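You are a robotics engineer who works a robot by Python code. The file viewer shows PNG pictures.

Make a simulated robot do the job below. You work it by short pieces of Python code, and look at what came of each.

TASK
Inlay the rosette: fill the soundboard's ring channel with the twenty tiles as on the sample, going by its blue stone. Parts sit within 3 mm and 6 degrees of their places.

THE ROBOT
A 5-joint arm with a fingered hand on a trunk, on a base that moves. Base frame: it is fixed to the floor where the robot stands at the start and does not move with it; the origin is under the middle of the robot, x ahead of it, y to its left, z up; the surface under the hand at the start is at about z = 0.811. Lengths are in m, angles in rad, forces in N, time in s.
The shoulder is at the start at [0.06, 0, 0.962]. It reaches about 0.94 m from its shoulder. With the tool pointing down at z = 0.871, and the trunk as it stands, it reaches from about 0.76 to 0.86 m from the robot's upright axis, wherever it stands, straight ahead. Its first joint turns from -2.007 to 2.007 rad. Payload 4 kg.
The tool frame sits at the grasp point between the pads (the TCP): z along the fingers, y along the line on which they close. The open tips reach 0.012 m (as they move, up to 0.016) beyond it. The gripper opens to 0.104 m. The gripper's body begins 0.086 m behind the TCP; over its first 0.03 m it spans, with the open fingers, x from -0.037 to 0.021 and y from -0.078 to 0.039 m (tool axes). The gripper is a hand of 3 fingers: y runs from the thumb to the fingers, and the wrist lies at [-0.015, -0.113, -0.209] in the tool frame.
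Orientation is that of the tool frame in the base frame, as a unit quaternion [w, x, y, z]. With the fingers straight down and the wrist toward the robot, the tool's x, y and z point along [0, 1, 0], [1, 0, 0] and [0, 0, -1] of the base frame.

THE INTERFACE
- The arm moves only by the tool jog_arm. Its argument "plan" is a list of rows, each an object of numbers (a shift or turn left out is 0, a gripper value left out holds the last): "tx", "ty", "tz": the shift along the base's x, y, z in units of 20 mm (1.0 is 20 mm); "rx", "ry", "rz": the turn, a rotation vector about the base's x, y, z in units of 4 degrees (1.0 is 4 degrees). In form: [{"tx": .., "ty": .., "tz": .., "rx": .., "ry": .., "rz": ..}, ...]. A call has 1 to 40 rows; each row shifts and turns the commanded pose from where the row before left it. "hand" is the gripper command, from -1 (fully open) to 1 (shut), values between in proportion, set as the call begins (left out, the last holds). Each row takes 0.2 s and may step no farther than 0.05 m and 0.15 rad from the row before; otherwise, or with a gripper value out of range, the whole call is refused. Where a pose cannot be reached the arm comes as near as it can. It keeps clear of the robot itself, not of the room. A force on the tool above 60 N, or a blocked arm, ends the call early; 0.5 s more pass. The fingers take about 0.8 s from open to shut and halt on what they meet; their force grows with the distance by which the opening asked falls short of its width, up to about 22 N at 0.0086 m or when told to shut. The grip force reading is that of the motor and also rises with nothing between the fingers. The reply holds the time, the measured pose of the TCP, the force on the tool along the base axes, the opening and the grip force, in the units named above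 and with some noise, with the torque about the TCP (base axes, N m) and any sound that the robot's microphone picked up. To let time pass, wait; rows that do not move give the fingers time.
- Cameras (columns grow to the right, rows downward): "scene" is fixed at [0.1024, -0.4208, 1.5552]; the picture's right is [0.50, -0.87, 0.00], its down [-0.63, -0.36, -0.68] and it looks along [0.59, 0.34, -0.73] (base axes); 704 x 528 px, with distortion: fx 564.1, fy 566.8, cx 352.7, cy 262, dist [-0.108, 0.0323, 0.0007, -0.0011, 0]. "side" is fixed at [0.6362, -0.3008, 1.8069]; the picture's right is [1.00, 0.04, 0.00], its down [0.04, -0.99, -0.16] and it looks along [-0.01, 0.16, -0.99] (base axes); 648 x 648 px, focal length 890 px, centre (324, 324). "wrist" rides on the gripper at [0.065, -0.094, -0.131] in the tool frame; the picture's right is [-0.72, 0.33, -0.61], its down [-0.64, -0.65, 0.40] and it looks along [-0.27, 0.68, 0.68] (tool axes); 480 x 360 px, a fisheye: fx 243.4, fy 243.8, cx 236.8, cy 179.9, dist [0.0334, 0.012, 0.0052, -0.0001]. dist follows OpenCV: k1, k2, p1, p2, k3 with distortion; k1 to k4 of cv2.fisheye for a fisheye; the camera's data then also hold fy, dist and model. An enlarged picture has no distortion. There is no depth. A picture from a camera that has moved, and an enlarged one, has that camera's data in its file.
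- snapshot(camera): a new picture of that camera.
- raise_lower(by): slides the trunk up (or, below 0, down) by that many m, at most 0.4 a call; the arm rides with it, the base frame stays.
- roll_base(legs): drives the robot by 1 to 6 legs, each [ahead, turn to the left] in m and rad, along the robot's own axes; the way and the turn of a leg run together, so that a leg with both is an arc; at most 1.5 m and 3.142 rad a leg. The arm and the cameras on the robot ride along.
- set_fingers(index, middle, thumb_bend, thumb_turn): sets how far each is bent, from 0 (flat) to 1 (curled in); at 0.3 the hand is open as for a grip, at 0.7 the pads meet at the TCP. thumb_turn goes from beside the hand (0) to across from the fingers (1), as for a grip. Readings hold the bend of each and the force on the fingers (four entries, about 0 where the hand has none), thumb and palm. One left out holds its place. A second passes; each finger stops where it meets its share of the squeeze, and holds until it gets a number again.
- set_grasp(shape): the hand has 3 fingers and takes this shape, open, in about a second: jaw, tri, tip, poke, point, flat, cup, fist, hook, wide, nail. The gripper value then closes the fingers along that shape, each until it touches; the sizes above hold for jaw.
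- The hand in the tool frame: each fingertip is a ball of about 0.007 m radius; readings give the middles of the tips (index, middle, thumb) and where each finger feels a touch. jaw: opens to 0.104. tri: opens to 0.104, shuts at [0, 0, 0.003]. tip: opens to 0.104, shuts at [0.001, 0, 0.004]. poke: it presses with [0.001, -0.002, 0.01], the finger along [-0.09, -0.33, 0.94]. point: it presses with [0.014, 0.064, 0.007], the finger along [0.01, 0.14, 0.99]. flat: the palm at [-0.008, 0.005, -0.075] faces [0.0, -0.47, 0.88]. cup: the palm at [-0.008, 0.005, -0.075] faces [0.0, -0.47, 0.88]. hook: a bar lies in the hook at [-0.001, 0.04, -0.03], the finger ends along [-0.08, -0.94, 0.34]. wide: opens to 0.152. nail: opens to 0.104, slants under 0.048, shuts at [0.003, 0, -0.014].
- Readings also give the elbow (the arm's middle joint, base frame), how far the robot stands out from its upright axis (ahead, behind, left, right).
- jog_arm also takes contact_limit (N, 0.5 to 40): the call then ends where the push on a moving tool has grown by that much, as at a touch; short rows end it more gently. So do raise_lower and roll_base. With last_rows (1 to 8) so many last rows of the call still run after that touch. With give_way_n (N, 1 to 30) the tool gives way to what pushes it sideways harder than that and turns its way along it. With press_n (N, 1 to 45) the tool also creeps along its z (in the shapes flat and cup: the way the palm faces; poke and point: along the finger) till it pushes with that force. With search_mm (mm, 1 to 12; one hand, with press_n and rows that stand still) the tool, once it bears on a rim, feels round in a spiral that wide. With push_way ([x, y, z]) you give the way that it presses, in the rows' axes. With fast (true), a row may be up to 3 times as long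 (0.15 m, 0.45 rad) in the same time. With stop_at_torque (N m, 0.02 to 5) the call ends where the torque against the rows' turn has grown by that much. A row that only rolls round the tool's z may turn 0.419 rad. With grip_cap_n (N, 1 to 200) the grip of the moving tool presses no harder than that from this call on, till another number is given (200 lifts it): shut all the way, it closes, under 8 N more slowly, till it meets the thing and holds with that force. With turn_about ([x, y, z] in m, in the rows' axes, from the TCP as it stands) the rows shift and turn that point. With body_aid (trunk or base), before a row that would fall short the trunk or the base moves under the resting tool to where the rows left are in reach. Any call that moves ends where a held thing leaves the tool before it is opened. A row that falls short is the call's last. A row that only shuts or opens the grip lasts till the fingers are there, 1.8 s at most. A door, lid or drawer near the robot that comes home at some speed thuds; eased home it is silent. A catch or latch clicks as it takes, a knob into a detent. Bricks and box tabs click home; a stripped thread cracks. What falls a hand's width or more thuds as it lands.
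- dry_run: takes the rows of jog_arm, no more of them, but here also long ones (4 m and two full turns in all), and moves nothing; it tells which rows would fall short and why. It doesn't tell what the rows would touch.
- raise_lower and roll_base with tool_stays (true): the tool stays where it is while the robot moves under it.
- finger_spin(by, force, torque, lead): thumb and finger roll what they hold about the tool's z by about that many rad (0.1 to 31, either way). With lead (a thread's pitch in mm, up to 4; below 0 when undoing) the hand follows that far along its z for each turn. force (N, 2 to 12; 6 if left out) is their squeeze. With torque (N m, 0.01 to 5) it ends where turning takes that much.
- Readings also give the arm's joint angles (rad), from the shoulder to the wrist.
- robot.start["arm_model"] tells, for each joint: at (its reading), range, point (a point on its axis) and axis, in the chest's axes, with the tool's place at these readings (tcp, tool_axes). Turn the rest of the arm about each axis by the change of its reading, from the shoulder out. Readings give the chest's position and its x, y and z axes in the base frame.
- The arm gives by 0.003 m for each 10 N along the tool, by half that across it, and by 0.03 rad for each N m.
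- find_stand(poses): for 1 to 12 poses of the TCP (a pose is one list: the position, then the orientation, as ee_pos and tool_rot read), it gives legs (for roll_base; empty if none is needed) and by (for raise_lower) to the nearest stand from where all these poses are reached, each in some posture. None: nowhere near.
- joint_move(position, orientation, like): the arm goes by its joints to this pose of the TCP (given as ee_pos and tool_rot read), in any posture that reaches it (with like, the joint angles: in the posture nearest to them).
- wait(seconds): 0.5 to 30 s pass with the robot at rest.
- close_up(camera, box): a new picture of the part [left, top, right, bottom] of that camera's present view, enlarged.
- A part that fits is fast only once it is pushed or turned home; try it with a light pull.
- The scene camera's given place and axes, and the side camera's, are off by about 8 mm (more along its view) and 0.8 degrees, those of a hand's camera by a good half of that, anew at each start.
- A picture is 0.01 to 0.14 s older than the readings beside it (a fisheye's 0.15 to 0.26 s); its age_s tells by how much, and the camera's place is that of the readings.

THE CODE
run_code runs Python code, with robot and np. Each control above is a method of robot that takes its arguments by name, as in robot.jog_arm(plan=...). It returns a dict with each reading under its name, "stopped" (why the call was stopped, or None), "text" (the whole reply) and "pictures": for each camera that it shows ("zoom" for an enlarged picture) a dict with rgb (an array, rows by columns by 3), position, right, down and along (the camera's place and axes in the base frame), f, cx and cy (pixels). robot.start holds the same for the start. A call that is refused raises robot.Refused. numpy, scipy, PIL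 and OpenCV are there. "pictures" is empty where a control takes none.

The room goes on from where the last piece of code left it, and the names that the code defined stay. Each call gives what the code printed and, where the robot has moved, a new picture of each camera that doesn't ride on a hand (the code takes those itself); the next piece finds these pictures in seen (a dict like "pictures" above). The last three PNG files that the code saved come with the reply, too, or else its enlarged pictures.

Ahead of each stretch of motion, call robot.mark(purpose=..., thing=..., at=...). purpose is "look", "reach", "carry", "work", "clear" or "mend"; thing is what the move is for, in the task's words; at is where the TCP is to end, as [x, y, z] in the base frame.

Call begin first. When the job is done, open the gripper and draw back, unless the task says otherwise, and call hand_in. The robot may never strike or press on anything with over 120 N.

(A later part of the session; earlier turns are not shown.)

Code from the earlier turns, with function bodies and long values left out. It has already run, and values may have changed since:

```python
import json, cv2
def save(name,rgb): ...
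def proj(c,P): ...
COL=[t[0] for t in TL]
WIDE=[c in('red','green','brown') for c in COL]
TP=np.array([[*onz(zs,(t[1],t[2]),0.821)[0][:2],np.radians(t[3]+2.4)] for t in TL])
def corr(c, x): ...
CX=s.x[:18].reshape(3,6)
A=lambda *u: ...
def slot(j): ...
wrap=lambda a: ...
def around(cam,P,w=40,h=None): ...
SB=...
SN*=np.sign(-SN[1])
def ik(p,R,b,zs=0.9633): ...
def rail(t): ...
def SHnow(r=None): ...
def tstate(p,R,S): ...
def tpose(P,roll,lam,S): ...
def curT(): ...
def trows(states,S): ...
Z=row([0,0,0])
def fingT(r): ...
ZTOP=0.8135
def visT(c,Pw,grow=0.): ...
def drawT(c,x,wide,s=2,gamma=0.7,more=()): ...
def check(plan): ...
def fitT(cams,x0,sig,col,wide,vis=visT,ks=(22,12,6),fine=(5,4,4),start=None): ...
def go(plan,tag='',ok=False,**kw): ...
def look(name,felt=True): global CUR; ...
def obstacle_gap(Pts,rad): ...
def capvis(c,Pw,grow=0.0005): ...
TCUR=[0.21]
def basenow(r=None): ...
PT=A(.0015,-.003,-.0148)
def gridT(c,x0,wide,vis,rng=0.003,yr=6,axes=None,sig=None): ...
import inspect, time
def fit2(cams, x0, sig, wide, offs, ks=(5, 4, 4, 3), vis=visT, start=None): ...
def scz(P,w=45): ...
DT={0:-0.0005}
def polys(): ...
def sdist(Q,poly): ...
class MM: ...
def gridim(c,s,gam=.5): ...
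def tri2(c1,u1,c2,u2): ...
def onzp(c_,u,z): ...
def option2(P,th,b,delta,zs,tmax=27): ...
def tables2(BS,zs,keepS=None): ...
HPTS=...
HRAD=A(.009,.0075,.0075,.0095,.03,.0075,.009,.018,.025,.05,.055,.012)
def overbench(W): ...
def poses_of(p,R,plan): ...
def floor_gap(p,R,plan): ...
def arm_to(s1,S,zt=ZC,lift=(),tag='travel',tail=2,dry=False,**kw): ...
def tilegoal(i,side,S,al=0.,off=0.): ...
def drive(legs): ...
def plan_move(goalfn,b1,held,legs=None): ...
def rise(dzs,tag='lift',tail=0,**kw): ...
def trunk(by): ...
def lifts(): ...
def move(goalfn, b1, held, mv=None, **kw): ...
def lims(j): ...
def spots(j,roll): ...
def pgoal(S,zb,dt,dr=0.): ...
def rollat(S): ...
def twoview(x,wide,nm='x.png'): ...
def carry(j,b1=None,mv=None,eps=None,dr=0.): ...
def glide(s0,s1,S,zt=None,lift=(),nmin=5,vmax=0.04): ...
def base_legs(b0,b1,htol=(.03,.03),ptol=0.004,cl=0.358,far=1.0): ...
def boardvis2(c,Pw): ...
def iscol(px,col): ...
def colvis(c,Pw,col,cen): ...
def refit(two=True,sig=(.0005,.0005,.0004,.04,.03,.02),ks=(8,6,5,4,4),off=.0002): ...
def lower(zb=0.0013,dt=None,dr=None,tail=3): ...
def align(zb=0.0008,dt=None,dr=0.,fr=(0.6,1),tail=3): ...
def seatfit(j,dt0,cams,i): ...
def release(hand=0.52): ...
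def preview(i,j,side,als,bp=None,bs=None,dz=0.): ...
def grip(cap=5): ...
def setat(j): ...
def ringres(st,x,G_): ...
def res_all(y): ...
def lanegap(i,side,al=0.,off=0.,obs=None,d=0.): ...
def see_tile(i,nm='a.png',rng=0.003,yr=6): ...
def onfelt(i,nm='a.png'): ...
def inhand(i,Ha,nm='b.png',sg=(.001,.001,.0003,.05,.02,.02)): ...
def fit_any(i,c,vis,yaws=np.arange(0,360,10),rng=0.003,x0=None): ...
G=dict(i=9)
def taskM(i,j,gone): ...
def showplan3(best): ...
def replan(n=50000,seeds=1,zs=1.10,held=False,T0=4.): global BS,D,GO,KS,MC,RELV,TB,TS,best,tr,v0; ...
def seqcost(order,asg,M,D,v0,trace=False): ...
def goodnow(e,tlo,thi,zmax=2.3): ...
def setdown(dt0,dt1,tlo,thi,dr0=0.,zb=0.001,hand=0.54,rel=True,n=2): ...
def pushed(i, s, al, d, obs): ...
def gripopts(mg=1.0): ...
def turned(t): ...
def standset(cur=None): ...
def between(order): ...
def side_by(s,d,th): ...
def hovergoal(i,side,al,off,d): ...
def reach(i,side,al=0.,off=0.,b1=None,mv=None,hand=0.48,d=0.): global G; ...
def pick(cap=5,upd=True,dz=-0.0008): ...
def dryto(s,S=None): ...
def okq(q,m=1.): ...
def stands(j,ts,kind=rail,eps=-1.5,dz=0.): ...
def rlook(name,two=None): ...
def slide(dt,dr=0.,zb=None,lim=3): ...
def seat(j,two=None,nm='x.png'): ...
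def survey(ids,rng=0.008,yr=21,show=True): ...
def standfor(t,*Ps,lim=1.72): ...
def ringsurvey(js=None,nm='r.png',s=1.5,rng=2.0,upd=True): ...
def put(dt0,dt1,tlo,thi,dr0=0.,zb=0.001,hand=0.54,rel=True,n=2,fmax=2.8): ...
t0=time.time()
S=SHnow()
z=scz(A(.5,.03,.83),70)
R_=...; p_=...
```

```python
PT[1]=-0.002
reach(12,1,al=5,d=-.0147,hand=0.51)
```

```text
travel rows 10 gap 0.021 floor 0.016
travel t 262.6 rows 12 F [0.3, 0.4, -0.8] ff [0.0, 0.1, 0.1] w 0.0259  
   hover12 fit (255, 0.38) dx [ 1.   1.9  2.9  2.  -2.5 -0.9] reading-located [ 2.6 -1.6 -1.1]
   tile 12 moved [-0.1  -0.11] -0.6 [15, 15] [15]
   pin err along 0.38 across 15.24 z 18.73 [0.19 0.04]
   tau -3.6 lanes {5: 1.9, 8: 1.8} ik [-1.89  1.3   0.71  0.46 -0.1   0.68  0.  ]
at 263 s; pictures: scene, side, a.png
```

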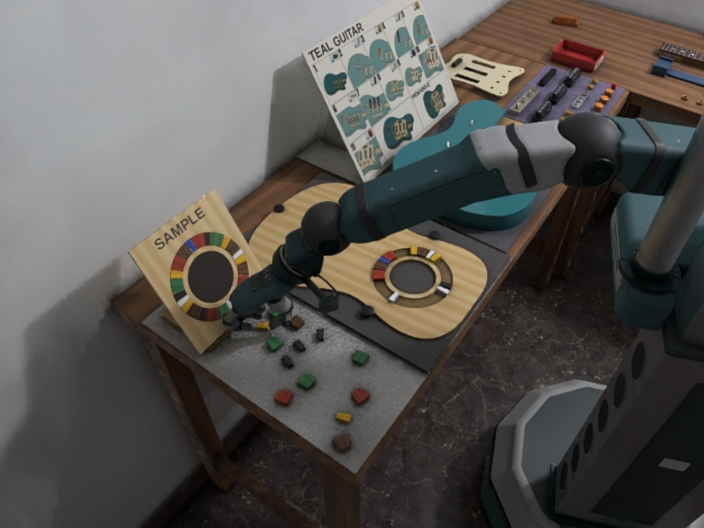

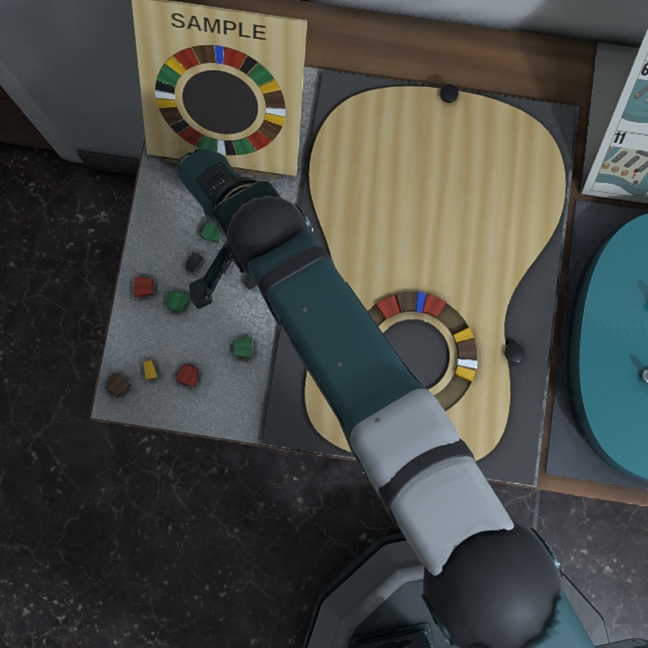

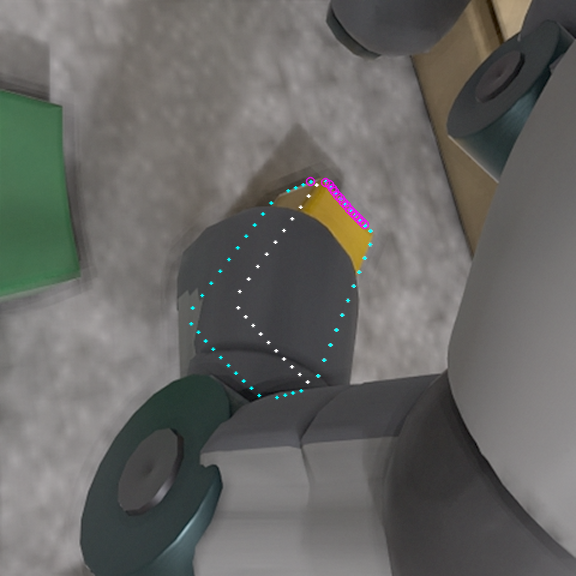

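```python
setat(14); pick(upd=False); PT[1]=-0.003
```

```text
down and in t 264.5 rows 7 F [0.0, -0.9, -0.3] ff [0.0, 0.0, 0.0] w 0.0259  
press t 265.6 rows 3 F [-1.1, 0.2, 3.3] ff [2.1, 0.0, 1.6] w 0.0259  
   mot 0.1 I [2.1, 19.9, -12.9] T [1.8, -21.4, -14.7] touch [[6.3, 15.1, -6.5], None, [2.8, -20.1, -6.7]]
   down12 fit (162, 0.48) dx [-0.2  0.8 -0.1  0.5 -2.9  0.6] reading-located [ 2.7  0.3 -1. ]
   pin err along 0.55 across -0.80 z -2.09 [ 0.13 -0.01]
shut t 266.7 rows 3 F [0.8, -1.0, 3.1] ff [6.7, 0.0, 6.7] w 0.0175  
   mot 5.0 I [3.2, 14.7, -13.7] T [2.1, -17.5, -15.0] touch [[2.6, 9.8, -11.7], None, [1.1, -12.5, -11.7]]
   shut12 fit (159, 0.5) dx [ 0.1  2.   0.2  0.6 -3.   0.4] reading-located [ 2.6 -1.6  0.4]
   on felt ([2.64, -2.68, -16.81], [-5.4, 2.2, -177.6]) [38, 40, 40, 38] [42]
lift t 268.1 rows 6 F [0.0, 0.9, 0.0] ff [5.1, 0.0, 5.2] w 0.0166  
   mot 4.9 I [3.3, 14.8, -13.0] T [2.1, -17.5, -15.0] touch [[2.4, 10.0, -13.1], None, [1.2, -10.9, -12.7]]
   lift12 fit (202, 0.39) dx [-0.6 -0.5  0.1  1.8 -3.7  0.8] reading-located [ 3.1 -0.3 -1.7]
   held ([2.64, -2.57, -16.68], [-3.7, 2.9, -177.1]) [36, 37] [39]
at 268 s; pictures: scene, side, y.png
```

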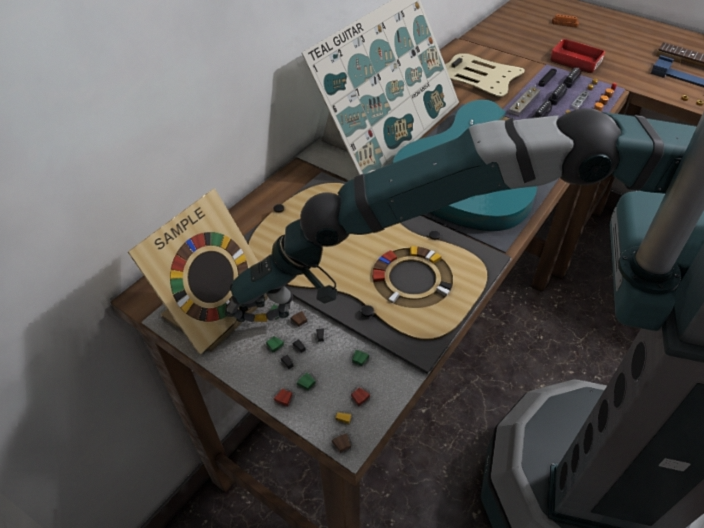

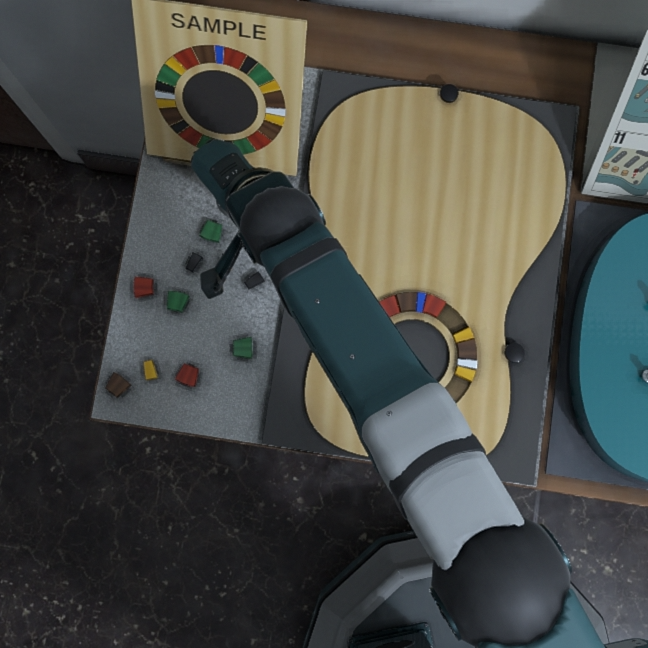

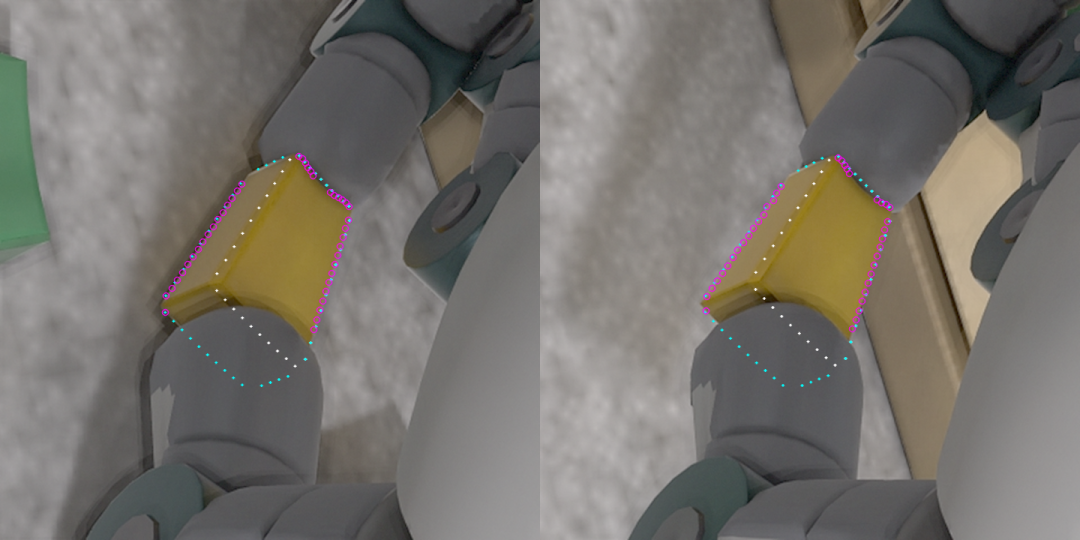

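```python
def survey(ids,rng=0.008,yr=21,cam='side',shift=(0,0),show=True):
    ims=[]
    for i in ids:
        P=np.r_[TP[i][:2]+shift,ZTOP]; c=corr(around(cam,P,54 if cam=='side' else 45),CX[0 if cam=='side' else 1]); x0=np.r_[P,TP[i][2],0,0]; vis=lambda c_,Q:capvis(c_,Q,0.)
        x=fitT([c],x0,np.array([.01,.01,.0001,.4,.002,.002]),COL[i],WIDE[i],vis=vis,ks=(),start=gridT(c,x0,WIDE[i],vis,rng=rng,yr=yr))
        print('tile',i,'moved',((x[:2]-TP[i][:2])*1000).round(1),np.degrees(wrap(x[3]-TP[i][2])).round(1),fitT.info['inl'],fitT.info['n'])
        if fitT.info['inl']>35: TP[i]=[x[0],x[1],x[3]]
        u=(proj(c,x[:3])[0]*1.5).astype(int); ims.append(drawT(c,x,WIDE[i],1.5,.6)[u[1]-150:u[1]+150,u[0]-150:u[0]+150])
    if show: save('a.png',np.hstack(ims))
survey([8],cam='scene',shift=(.009,.006),yr=24)
replan(n=60000,seeds=1,held=True); stands(14,(-.48,-.54,-.6,-.66,-.72))
```

```text
tile 8 moved [ 8.7 -0.5] -15.7 70 [72]
[137.5, 137.8]
cost 137.5 moves 12 dist 9.02
 tile 12 yellow slot 14 s1 al   0 off  0.0 sw   0  t  0.56C tau   -3   -> t -0.63  tau   -3  
 tile  7 green  slot  8 s0 al  20 off  0.0 sw   0  t -0.63  tau  -16   -> t  0.39  tau  -17F 
 tile 14 yellow slot 17 s0 al   0 off  0.0 sw   0  t  0.06  tau  -10F  -> t  0.60T tau  -12  
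 tile 18 black  slot  1 s0 al   5 off  0.0 sw   0  t  0.00  tau    1   -> t  0.00  tau   -3  
 tile 17 black  slot 15 s1 al  10 off  0.0 sw  25  t  0.00  tau    7Fz -> t -0.75  tau    5  
 tile  4 green  slot  2 s0 al  10 off  0.0 sw   0  t -0.75  tau    2 z -> t -0.18  tau   -3  
 tile 11 brown  slot 13 s1 al   0 off  0.0 sw   0  t -0.18  tau    9F  -> t -0.18  tau   16  
 tile 19 black  slot 12 s0 al   5 off  0.0 sw   0  t -0.18  tau   11   -> t -0.06  tau   14F 
 tile  3 red    slot 11 s1 al   0 off  0.0 sw   0  t -0.06  tau   -3   -> t -0.06  tau   -3  
 tile  6 green  slot 16 s0 al   5 off  0.0 sw   0  t -0.06  tau   -8   -> t  0.84T tau  -13  
 tile  5 green  slot 10 s1 al  15 off  0.0 sw   0  t  0.18  tau    4   -> t  0.18  tau   -4  
 tile  8 brown  slot  6 s0 al   5 off  0.0 sw   0  t  0.18  tau   15   -> t -0.75  tau   17  
 tile  1 red    slot  7 s1 al   0 off  0.0 sw   0  t -0.75  tau   -6   -> t  0.66T tau   -7  
t -0.48 tau 6.9 roll -9.5 ok [-1.68  0.9   1.5   0.06  0.2   0.56]
t -0.54 tau 2.9 roll -5.5 ok [-1.76  0.9   1.49  0.08  0.09  0.56]
t -0.60 tau -1.0 roll -1.7 ok [-1.76  0.88  1.53  0.06 -0.02  0.55]
t -0.66 tau -4.8 roll 2.2 ok [-1.68  0.86  1.57  0.04 -0.13  0.54]
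t -0.72 tau -8.8 roll 6.2 ok [-1.59  0.84  1.6   0.01 -0.24  0.54]
at 268 s; pictures: a.png
```

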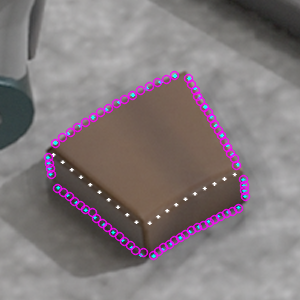

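```python
b1=standfor(-.575,slot(14),TP[7],lim=1.70); print(b1); G['j']=14; G['eps']=np.radians(-1.5)
lg=base_legs(basenow(),b1,far=0.42); mv=plan_move(lambda S:pgoal(S,0.009,.002),None,True,legs=lg)
```

```text
[ 0.0084 -0.2166 -1.4979]
legs [[-0.738, -0.82], [-0.286, -0.8], [-0.107, -0.096]] end [ 0.004 -0.221 -1.468] arm before 0.24 after 0.00 gap 0.025 over bench 0.067 from [ 0.75 -0.02] to [ 0.67 -0.18] ik [-1.6   0.86  1.54  0.07 -0.01  0.55  0.  ]
at 268 s; pictures: none, as the robot has not moved
```

```python
_src=inspect.getsource(plan_move).replace('if g>0.025:','if g>0.055:'); exec(_src)
mv=plan_move(lambda S:pgoal(S,0.009,.002),None,True,legs=lg)
carry(14,b1,mv); TCUR[0]=-.575
```

```text
legs [[-0.738, -0.82], [-0.286, -0.8], [-0.107, -0.096]] end [ 0.004 -0.221 -1.468] arm before 0.26 after 0.06 gap 0.070 over bench 0.051 from [ 0.76 -0.08] to [ 0.61 -0.18] ik [-1.6   0.86  1.54  0.07 -0.01  0.55  0.  ]
   swing rows 10 gap 0.017 floor 0.019
swing t 270.5 rows 10 F [-1.1, -0.4, 0.0] ff [5.1, 0.0, 5.1] w 0.0161  
drive 7.3 s [ 0.0135 -0.2282 -1.4537] off [ 9.2 -7.5  0.8] ff [5.6, 5.6] 
   travel rows 5 gap 0.153 floor 0.008
travel t 279.2 rows 7 F [0.3, 0.3, -0.5] ff [5.1, 0.1, 5.2] w 0.0168  
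   mot 5.1 I [2.9, 15.2, -13.4] T [2.1, -17.5, -15.0] touch [[1.9, 10.3, -14.0], None, [0.9, -10.9, -14.8]]
   hover14 fit (85, 0.13) dx [-1.9 -1.4 -0.5  2.4 -0.3 -0.7] reading-located [-0.9 -0.3 -2.1]
   held ([2.56, -2.63, -16.63], [-4.7, 5.3, -175.1]) {'inl': 37, 'n': [43, 0], 'off': [[0.0, 0.0]], 'bias': [-0.7, 0.0], 'sd': [0.26, 0.14, 0.27, 0.38, 1.09, 0.64]}
    {'rad': -1.66, 'tan': 2.9, 'yaw': -3.4, 'roll': -3.5, 'pitch': -2.2, 'z': [8.8, 8.1, 8.7, 9.6]}
   spots [   1.19   -0.01 9000.  ] ik [-1.6   0.86  1.57  0.04  0.01  0.54  0.  ]
at 279 s; pictures: scene, side, x.png
```

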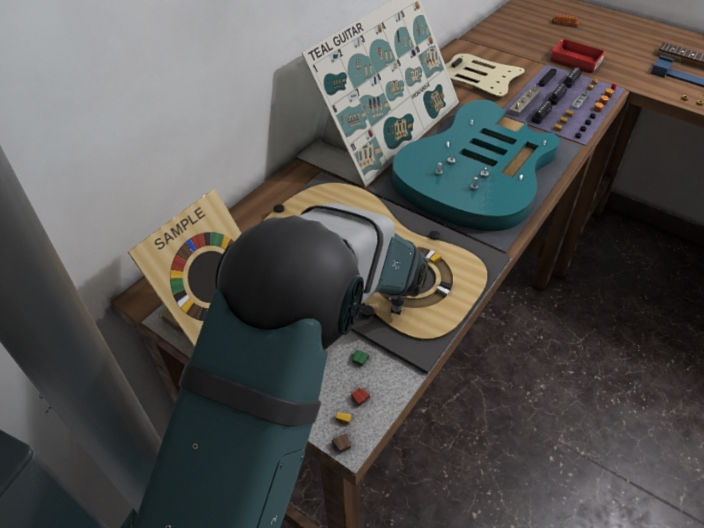

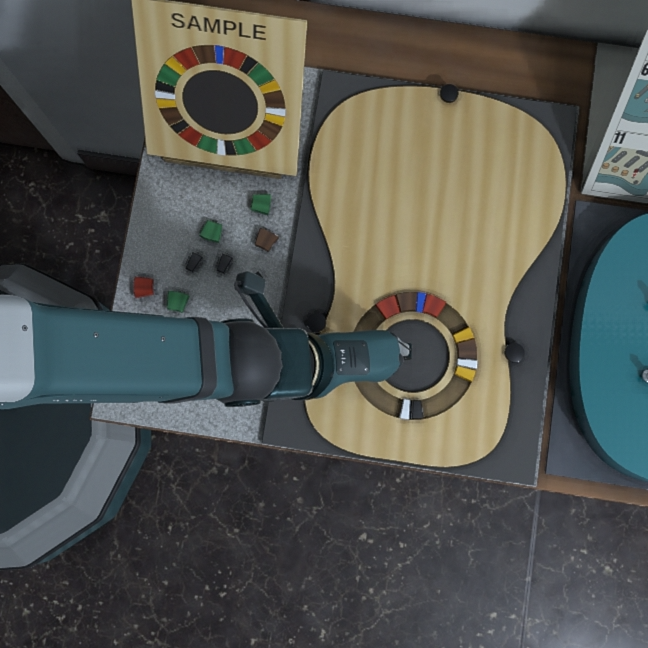

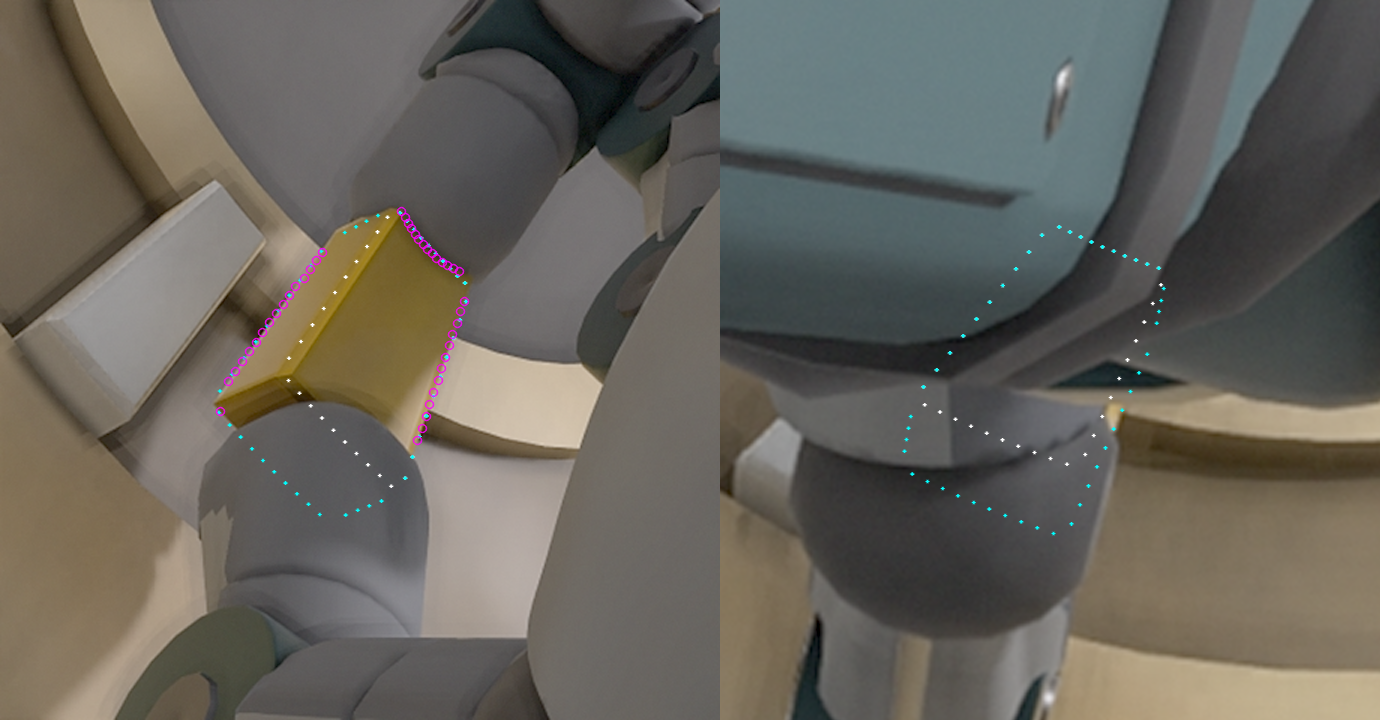

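```python
G['two']=False
put(1.3,0.5,0.0,1.7,zb=0.0012)
```

```text
step [-1.77  1.57 -7.01] [2.13 0.07]
lower t 280.6 rows 6 F [0.2, 0.0, 0.4] ff [4.9, 0.1, 5.1] w 0.0161  
   mot 5.2 I [2.9, 15.2, -13.4] T [2.1, -17.5, -15.0] touch [[3.0, 9.6, -12.8], None, [2.2, -11.4, -14.0]]
   low14 fit (80, 0.12) dx [-1.7 -0.9 -0.5  1.1 -0.8 -0.5] reading-located [-0.8  0.6 -0.3]
   held ([2.67, -2.82, -16.53], [-6.5, 7.3, -175.9]) {'inl': 27, 'n': [28], 'off': [], 'bias': [-0.6], 'sd': [0.26, 0.15, 0.27, 0.52, 1.32, 0.66]}
    {'rad': -0.16, 'tan': 0.45, 'yaw': 1.2, 'roll': -3.8, 'pitch': -3.5, 'z': [1.6, 0.4, 1.0, 2.4]}
open t 282.1 rows 3 F [-0.2, 0.0, 0.1] ff [0.1, 0.0, 0.1] w 0.024  
   mot 0.1 I [1.9, 19.7, -13.2] T [2.2, -20.2, -15.1] touch -
   open14 fit (80, 0.13) dx [-1.7 -0.8 -0.3  1.  -0.8 -0.6] reading-located [-0.7  0.6 -0.3]
Traceback (most recent call last):
  File "code221", line 4, in seat
    i=PLACED[j]; cams=[tilezoom(seatx(j,DT[j])[:3])]+([scz(seatx(j)[:3])] if two else []); x,inf=seatfit(j,DT[j],cams,i); e={k:(v if k=='z' else float(v)) for k,v in slot_err(x,j,WIDE[i]).items()}; print('   seated?',e,inf); DT[j]=e['tan']/1000; G['seat']=x
                                                                                                 ~~~~~~~^^^^^^^^^^^^^^^^
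  File "code188", line 5, in seatfit
    x=fit2(cams,seatx(j,d),np.array((.002,.002,.002,.08,.1,.15)),WIDE[i],(0,.0002),ks=(12,9,6,5,4),vis=lambda c,P:(capvis(c,P,0.001) if c is cams[0] else colvis(c,P,COL[i],seatx(j,d)[:3]-[0,0,.003]))&boardvis2(c,P))
  File "code150", line 14, in fit2
    res(x); x,f,C=gn(res,x,it=4,nrob=res.n,c=2.0)
    ~~~^^^
  File "code150", line 12, in res
    o=np.concatenate([((proj(c,y[:3]+P@tR(y).T)+y[6+3*m:8+3*m]-E)*n).sum(1)+y[8+3*m] for m,(c,P,E,n) in enumerate(ob) if len(P)]); res.n=len(o)
ValueError: need at least one array to concatenate
at 282 s; pictures: scene, side, x.png, w.png
```

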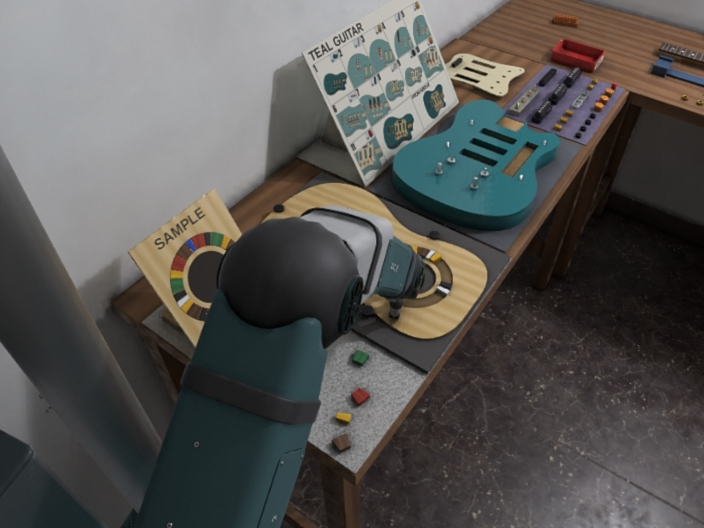

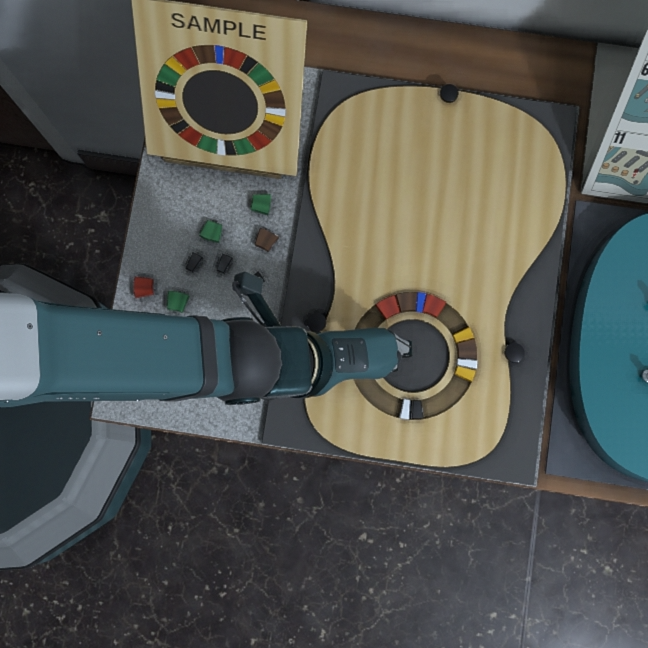

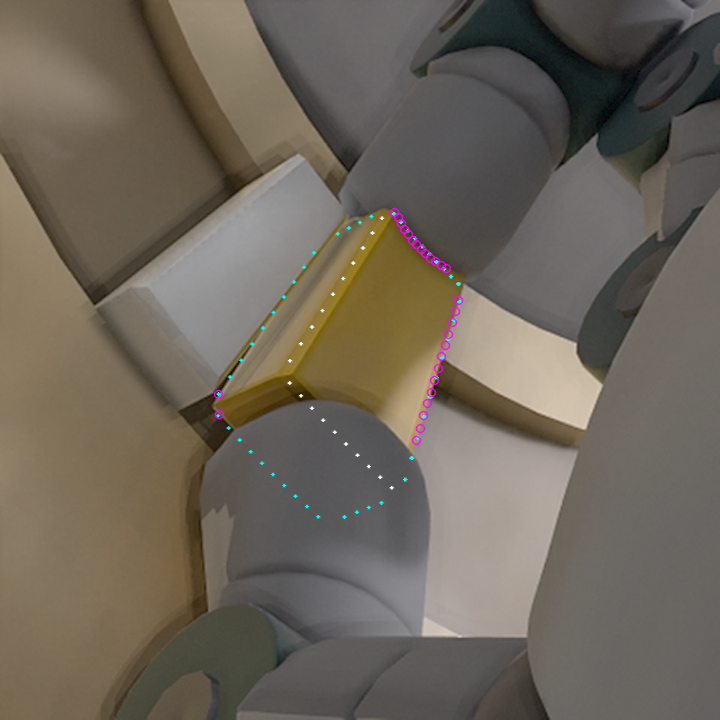

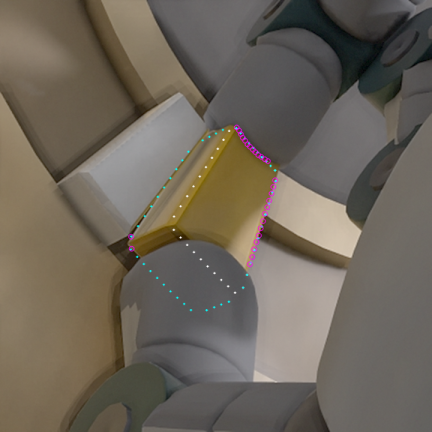

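```python
exec(inspect.getsource(fit2).replace("if len(P)]); res.n","if len(P)]+[np.zeros(0)]); res.n"))
seat(14)
```

```text
seated? {'rad': -2.22, 'tan': 1.2, 'yaw': 2.9, 'roll': 0.5, 'pitch': 10.0, 'z': [-3.3, 0.3, 0.2, -3.4]} {'inl': 30, 'n': [31], 'off': [], 'bias': [-0.2], 'sd': [0.98, 0.52, 1.19, 1.37, 2.01, 2.29]}
at 282 s; pictures: x.png
```

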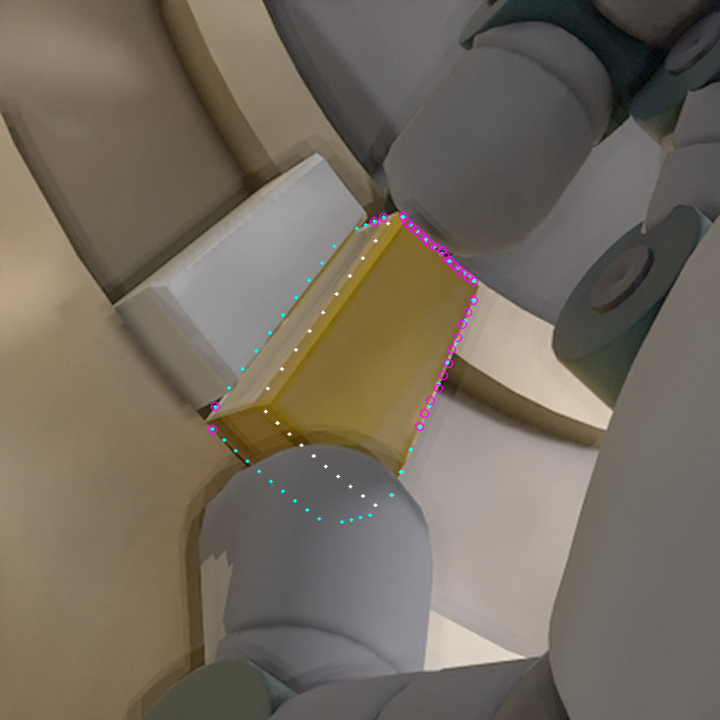

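```python
def nudge(dr,dt=0.,dz=0.,lim=3.5):
    j=G['j']; a=slot(j)[2]; S=SHnow(); s0=tstate(*curT(),S); d=dr*A(np.cos(a),np.sin(a),0)+dt*A(-np.sin(a),np.cos(a),0)+[0,0,dz]
    robot.mark(purpose='mend',thing=COL[G['i']]+' tile',at=(curT()[0]+d).round(3).tolist())
    plan,_=trows([s0]+[(s0[0]+d*f,s0[1],s0[2]) for f in(.45,.8,1)],S); check(plan); r=go(plan+[Z]*3,'nudge',ok=True,contact_limit=lim); fingT(r); print('   mean force',r.get('mean force'))
    look('nudge%d'%j,felt=False); e=tstate(*curT(),S)[0]-s0[0]; print('   went',(e@A(np.cos(a),np.sin(a),0)*1000).round(2),(e[2]*1000).round(2)); seat(j)
nudge(0.0042)
```

```text
nudge t 283.5 rows 6 F [-0.5, 0.4, 0.4] ff [0.0, 0.1, 0.2] w 0.0242  
   mot 0.0 I [1.9, 19.7, -13.2] T [2.2, -20.2, -15.1] touch -
   mean force [-0.23, -0.39, 0.32]
   nudge14 fit (67, 0.18) dx [-1.2  0.3 -0.5  0.5 -1.1  0.5] reading-located [-1.2 -0.6  0.1]
   went 4.2 -0.06
   seated? {'rad': 0.03, 'tan': 1.49, 'yaw': 0.6, 'roll': 1.0, 'pitch': -0.9, 'z': [-2.6, -3.0, -3.1, -2.8]} {'inl': 25, 'n': [25], 'off': [], 'bias': [-0.5], 'sd': [1.29, 0.54, 1.22, 1.48, 3.27, 2.63]}
at 284 s; pictures: scene, side, x.png
```

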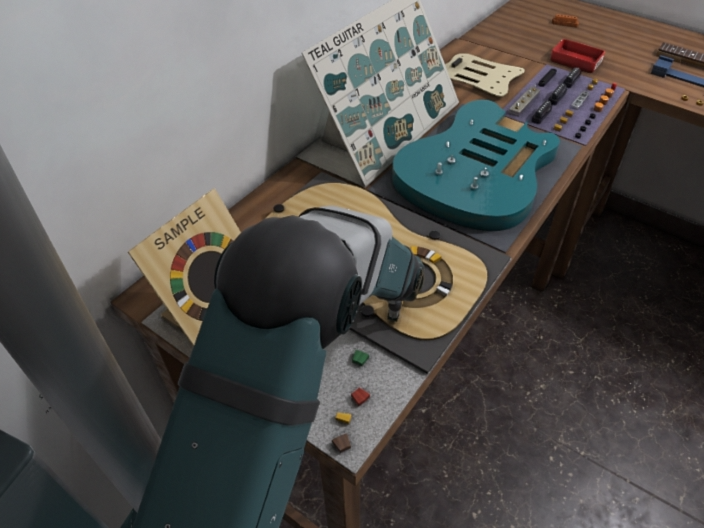

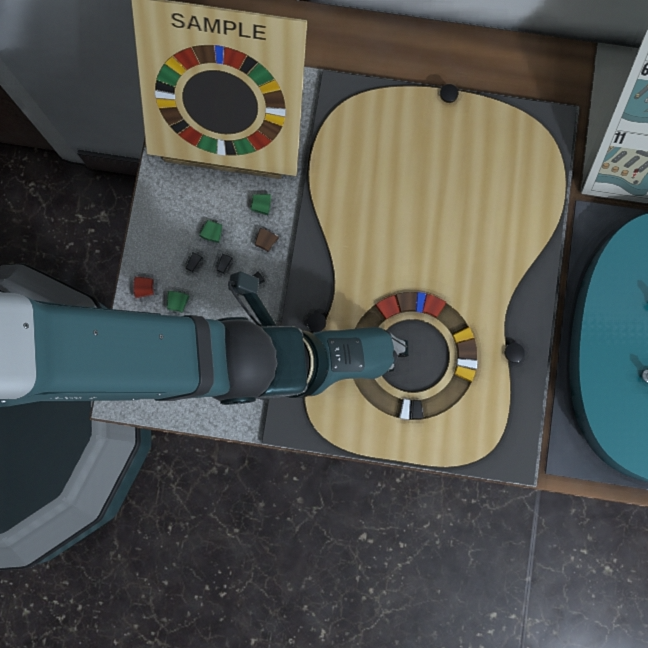

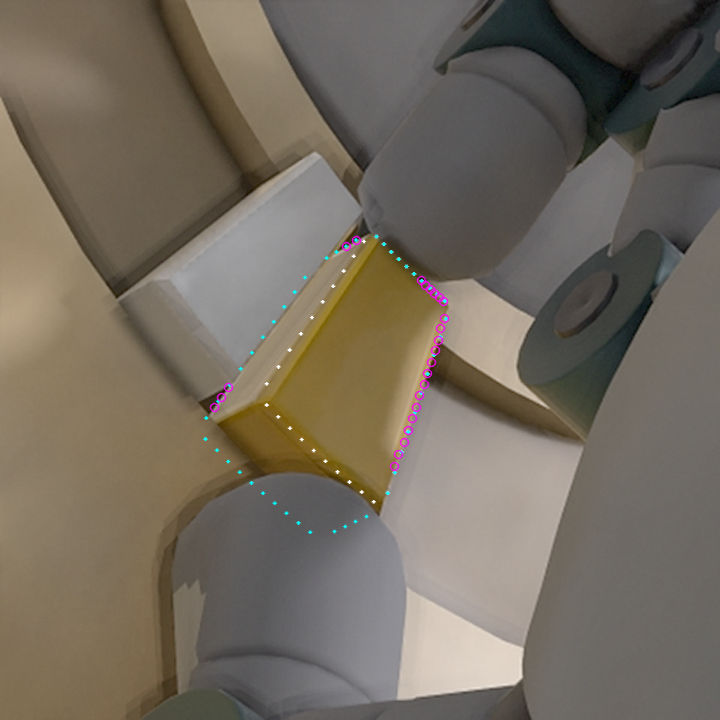

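```python
_visT=visT
def visT(c,Pw,grow=0.):
    ok=_visT(c,Pw,grow); p,R=curT()
    if np.linalg.norm(c['position']-p)<0.25:
        q=(Pw-p)@R; ok=ok&~((q[:,1]>0.005)&(abs(q[:,0]-0.0022)<0.0034)&(q[:,2]<-0.0135))
    return ok
fitT.__defaults__=tuple(visT if d is _visT else d for d in fitT.__defaults__)
replan(n=60000,seeds=2)
preview(7,8,0,(10,15,20),None,rail(.42))
```

```text
[128.1, 128.1, 128.1]
cost 128.1 moves 11 dist 7.89
 tile  7 green  slot  8 s0 al  20 off  0.0 sw   0  t -0.57C tau  -10   -> t  0.45  tau  -10Fz
 tile 14 yellow slot 17 s0 al   0 off  0.0 sw   0  t  0.06  tau  -10F  -> t  0.60T tau  -12  
 tile 18 black  slot  1 s0 al   5 off  0.0 sw   0  t  0.00  tau    1   -> t  0.00  tau   -3  
 tile 17 black  slot 15 s1 al  10 off  0.0 sw  25  t  0.00  tau    7Fz -> t -0.75  tau    5  
 tile  4 green  slot  2 s0 al  10 off  0.0 sw   0  t -0.75  tau    2 z -> t -0.18  tau   -3  
 tile 11 brown  slot 13 s1 al   0 off  0.0 sw   0  t -0.18  tau    9F  -> t -0.18  tau   16  
 tile 19 black  slot 12 s0 al   5 off  0.0 sw   0  t -0.18  tau   11   -> t -0.06  tau   14F 
 tile  3 red    slot 11 s1 al   0 off  0.0 sw   0  t -0.06  tau   -3   -> t -0.06  tau   -3  
 tile  6 green  slot 16 s0 al   5 off  0.0 sw   0  t -0.06  tau   -8   -> t  0.84T tau  -13  
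 tile  5 green  slot 10 s1 al  15 off  0.0 sw   0  t  0.18  tau    4   -> t  0.18  tau   -4  
 tile  8 brown  slot  6 s0 al   5 off  0.0 sw   0  t  0.18  tau   15   -> t -0.75  tau   17  
 tile  1 red    slot  7 s1 al   0 off  0.0 sw   0  t -0.75  tau   -6   -> t  0.66T tau   -7  
al 10 tau  -2.7 ok [-1.65, 0.65, 2.07, -0.25, -0.07, 0.42] tau -17.6 NO [-1.82, 0.92, 1.45, 1.5, 2.67, 0.57] {'mat': -0.9}
al 15 tau  -6.4 ok [-1.66, 0.65, 2.07, -0.26, -0.17, 0.42] tau -23.2 ok [-1.81, 0.95, 1.41, 1.55, 2.54, 0.58] {'mat': 0.2}
al 20 tau -10.2 ok [-1.67, 0.65, 2.07, -0.27, -0.28, 0.42] tau -29.6 ok [-1.8, 0.99, 1.35, 1.62, 2.4, 0.59] {3: 3.4, 'mat': 1.5}
at 284 s; pictures: none, as the robot has not moved
```

```python
PT[1]=-0.0022
reach(7,0,al=17,off=0.001,hand=0.48)
```

```text
travel rows 7 gap 0.157 floor 0.016
travel t 285.6 rows 9 F [-0.9, -0.5, -0.4] ff [0.1, 0.0, 0.0] w 0.0258  
   hover7 fit (210, 0.41) dx [-1.   0.7  0.3  0.9 -0.2 -0.4] reading-located [-0.  -0.7 -0.5]
   tile 7 moved [-0.04 -0.1 ] -0.5 [49, 49] [49]
   pin err along -1.39 across -0.21 z 18.28 [0.43 0.43]
   tau -7.9 lanes {'mat': 0.9} ik [-1.66  0.65  2.07 -0.26 -0.21  0.42  0.  ]
at 286 s; pictures: scene, side, a.png
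```

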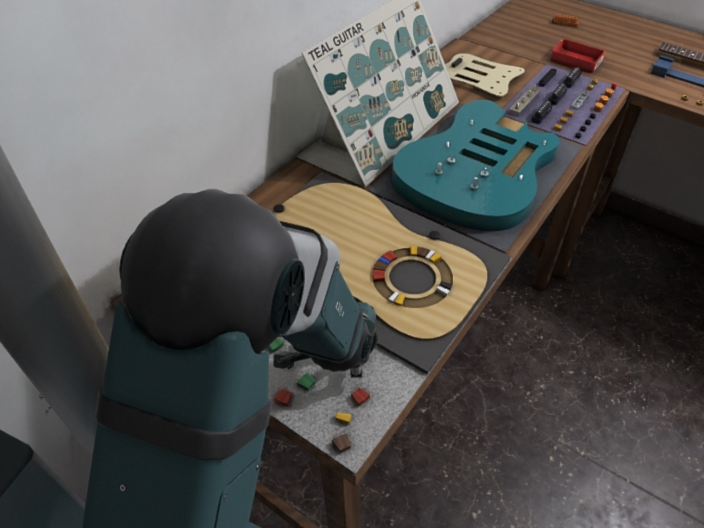

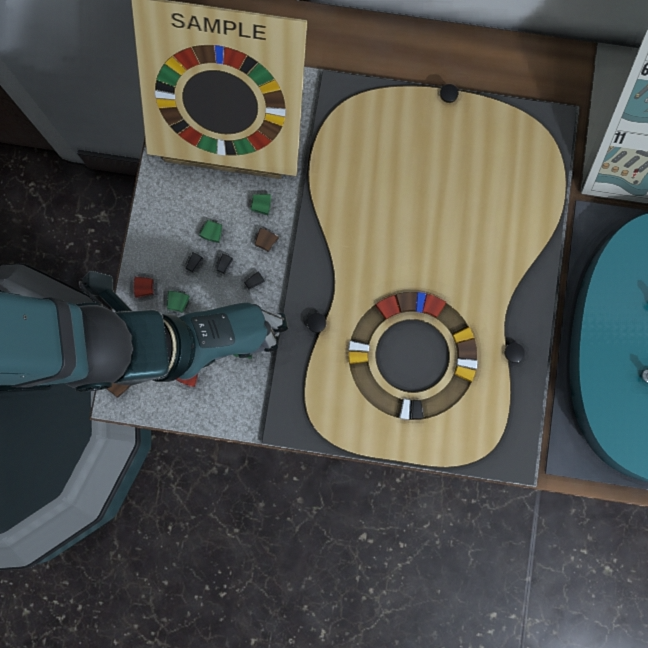

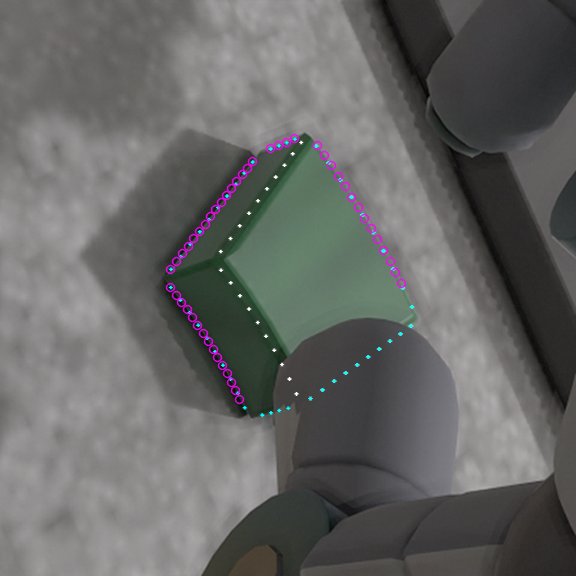

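```python
exec(inspect.getsource(pick).replace("press_n=3)","press_n=pn())"))
exec(inspect.getsource(grip).replace("press_n=3)","press_n=pn())"))
def pn(): return round(float(min(5,3+0.12*abs(np.degrees(G['tau'])))),1)
setat(8); pick(); PT[1]=-0.003
```

```text
step [  1.17   0.61 -18.56] [-0.97 -0.49]
down t 286.9 rows 4 F [0.1, 0.2, 1.0] ff [0.1, 0.1, 0.1] w 0.0258  
press t 287.8 rows 3 F [-0.9, -0.5, 3.8] ff [3.0, 0.0, 1.2] w 0.0259  
   mot 0.0 I [2.8, 19.8, -14.0] T [2.3, -20.6, -14.3] touch [[-1.6, 39.4, -15.5], None, [2.6, -21.3, -7.3]]
   down7 fit (153, 0.39) dx [ 0.3 -1.8  1.2  1.3 -0.8 -1.7] reading-located [-0.  -0.8 -1.9]
   pin err along 0.46 across 0.09 z -1.29 [ 0.04 -0.12]
shut t 288.9 rows 3 F [0.0, -0.2, 3.1] ff [5.1, 0.0, 5.6] w 0.0183  
   mot 4.9 I [2.5, 15.7, -13.8] T [1.9, -17.5, -14.4] touch [[2.9, 11.0, -11.9], None, [0.0, -12.8, -9.5]]
   shut7 fit (156, 0.46) dx [-1.1 -2.6  0.9  1.5 -1.1 -0.3] reading-located [-0.1 -0.9 -1.7]
   on felt ([-0.41, -1.53, -16.51], [1.6, 7.3, 5.2]) [37, 30, 35, 36] [41]
lift t 290.2 rows 6 F [0.7, -0.7, -0.1] ff [3.4, 0.0, 3.3] w 0.0168  
   mot 3.1 I [3.5, 15.7, -12.1] T [1.9, -17.5, -14.4] touch [[3.3, 10.9, -13.6], None, [0.7, -11.0, -10.3]]
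   lift7 fit (203, 0.38) dx [-1.4 -1.5 -0.1  0.4 -0.3 -1.1] reading-located [ 0.6  0.2 -0.9]
   held ([-0.25, -1.77, -16.11], [2.9, 5.9, 6.9]) [42, 41] [42]
at 290 s; pictures: scene, side, y.png
```

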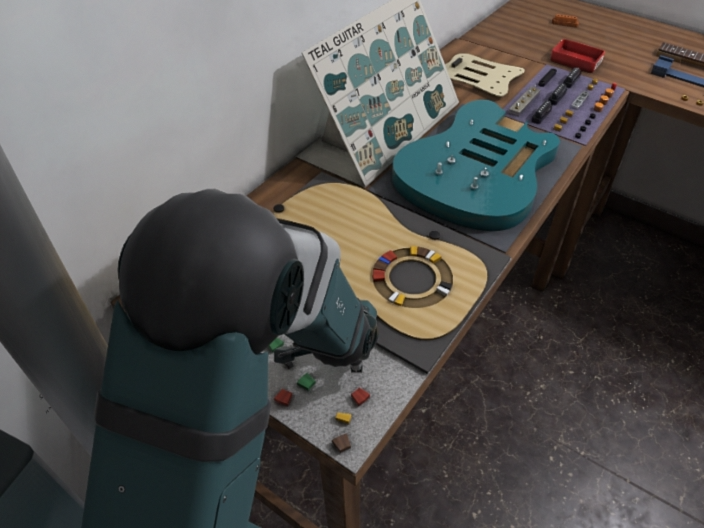

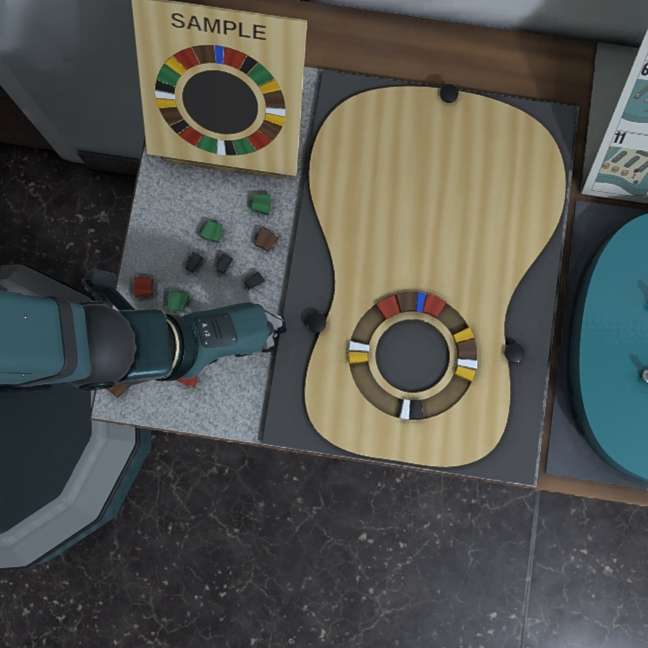

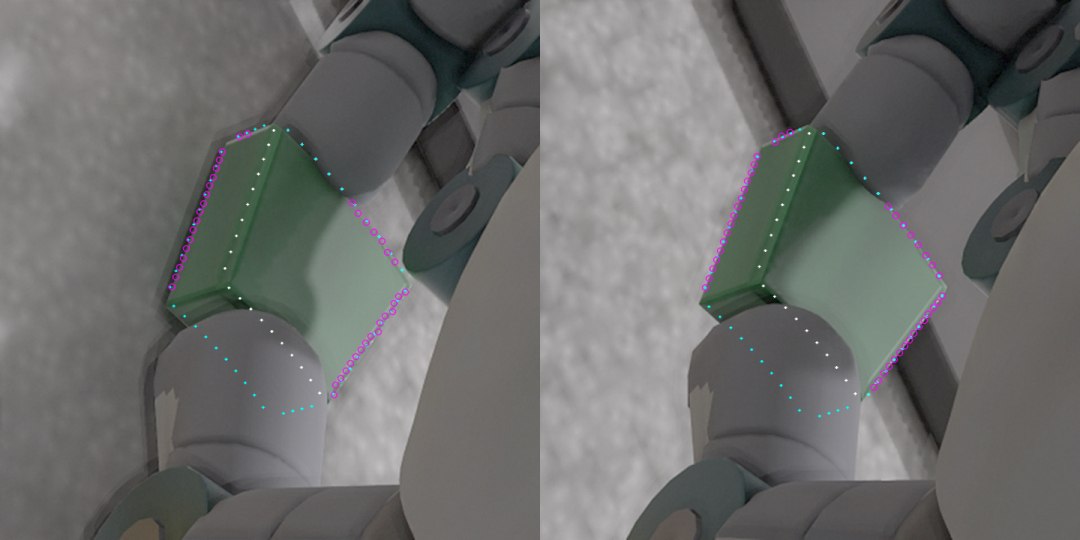

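```python
ringsurvey(upd=False,s=1.2)
replan(n=50000,seeds=1,held=True); stands(8,(.36,.40,.44,.48,.52),lambda t:standfor(t,slot(8)))
```

```text
tan 0:-0.5 3:+0.6 4:-0.4 5:-0.9 9:+2.3 14:+1.5 18:-1.1 19:-0.8
[124.1, 124.1]
cost 124.1 moves 11 dist 7.89
 tile  7 green  slot  8 s0 al   0 off  0.0 sw   0  t -0.57C tau   -6   -> t  0.45  tau  -11Fz
 tile 14 yellow slot 17 s0 al   0 off  0.0 sw   0  t  0.06  tau  -10F  -> t  0.60T tau  -12  
 tile 18 black  slot  1 s0 al   5 off  0.0 sw   0  t  0.00  tau    1   -> t  0.00  tau   -3  
 tile 17 black  slot 15 s1 al  10 off  0.0 sw  25  t  0.00  tau    7Fz -> t -0.75  tau    5  
 tile  4 green  slot  2 s0 al  10 off  0.0 sw   0  t -0.75  tau    2 z -> t -0.18  tau   -3  
 tile 11 brown  slot 13 s1 al   0 off  0.0 sw   0  t -0.18  tau    9F  -> t -0.18  tau   16  
 tile 19 black  slot 12 s0 al   5 off  0.0 sw   0  t -0.18  tau   11   -> t -0.06  tau   14F 
 tile  3 red    slot 11 s1 al   0 off  0.0 sw   0  t -0.06  tau   -3   -> t -0.06  tau   -3  
 tile  6 green  slot 16 s0 al   5 off  0.0 sw   0  t -0.06  tau   -8   -> t  0.84T tau  -13  
 tile  5 green  slot 10 s1 al  15 off  0.0 sw   0  t  0.18  tau    4   -> t  0.18  tau   -4  
 tile  8 brown  slot  6 s0 al   5 off  0.0 sw   0  t  0.18  tau   15   -> t -0.75  tau   17  
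 tile  1 red    slot  7 s1 al   0 off  0.0 sw   0  t -0.75  tau   -6   -> t  0.66T tau   -7  
t 0.36 tau -23.1 roll -16.9 ok [-1.67  0.92  1.45  1.53  2.55  0.57]
t 0.40 tau -17.2 roll -11.1 ok [-1.72  0.9   1.48  1.48  2.68  0.56]
t 0.44 tau -12.0 roll -5.9 ok [-1.73  0.9   1.48  1.46  2.82  0.56]
t 0.48 tau -7.4 roll -1.2 ok [-1.74  0.91  1.46  1.45  2.94  0.57]
t 0.52 tau -3.1 roll 3.0 NO [-1.75  0.94  1.4   1.47  3.06  0.58]
at 290 s; pictures: r.png
```

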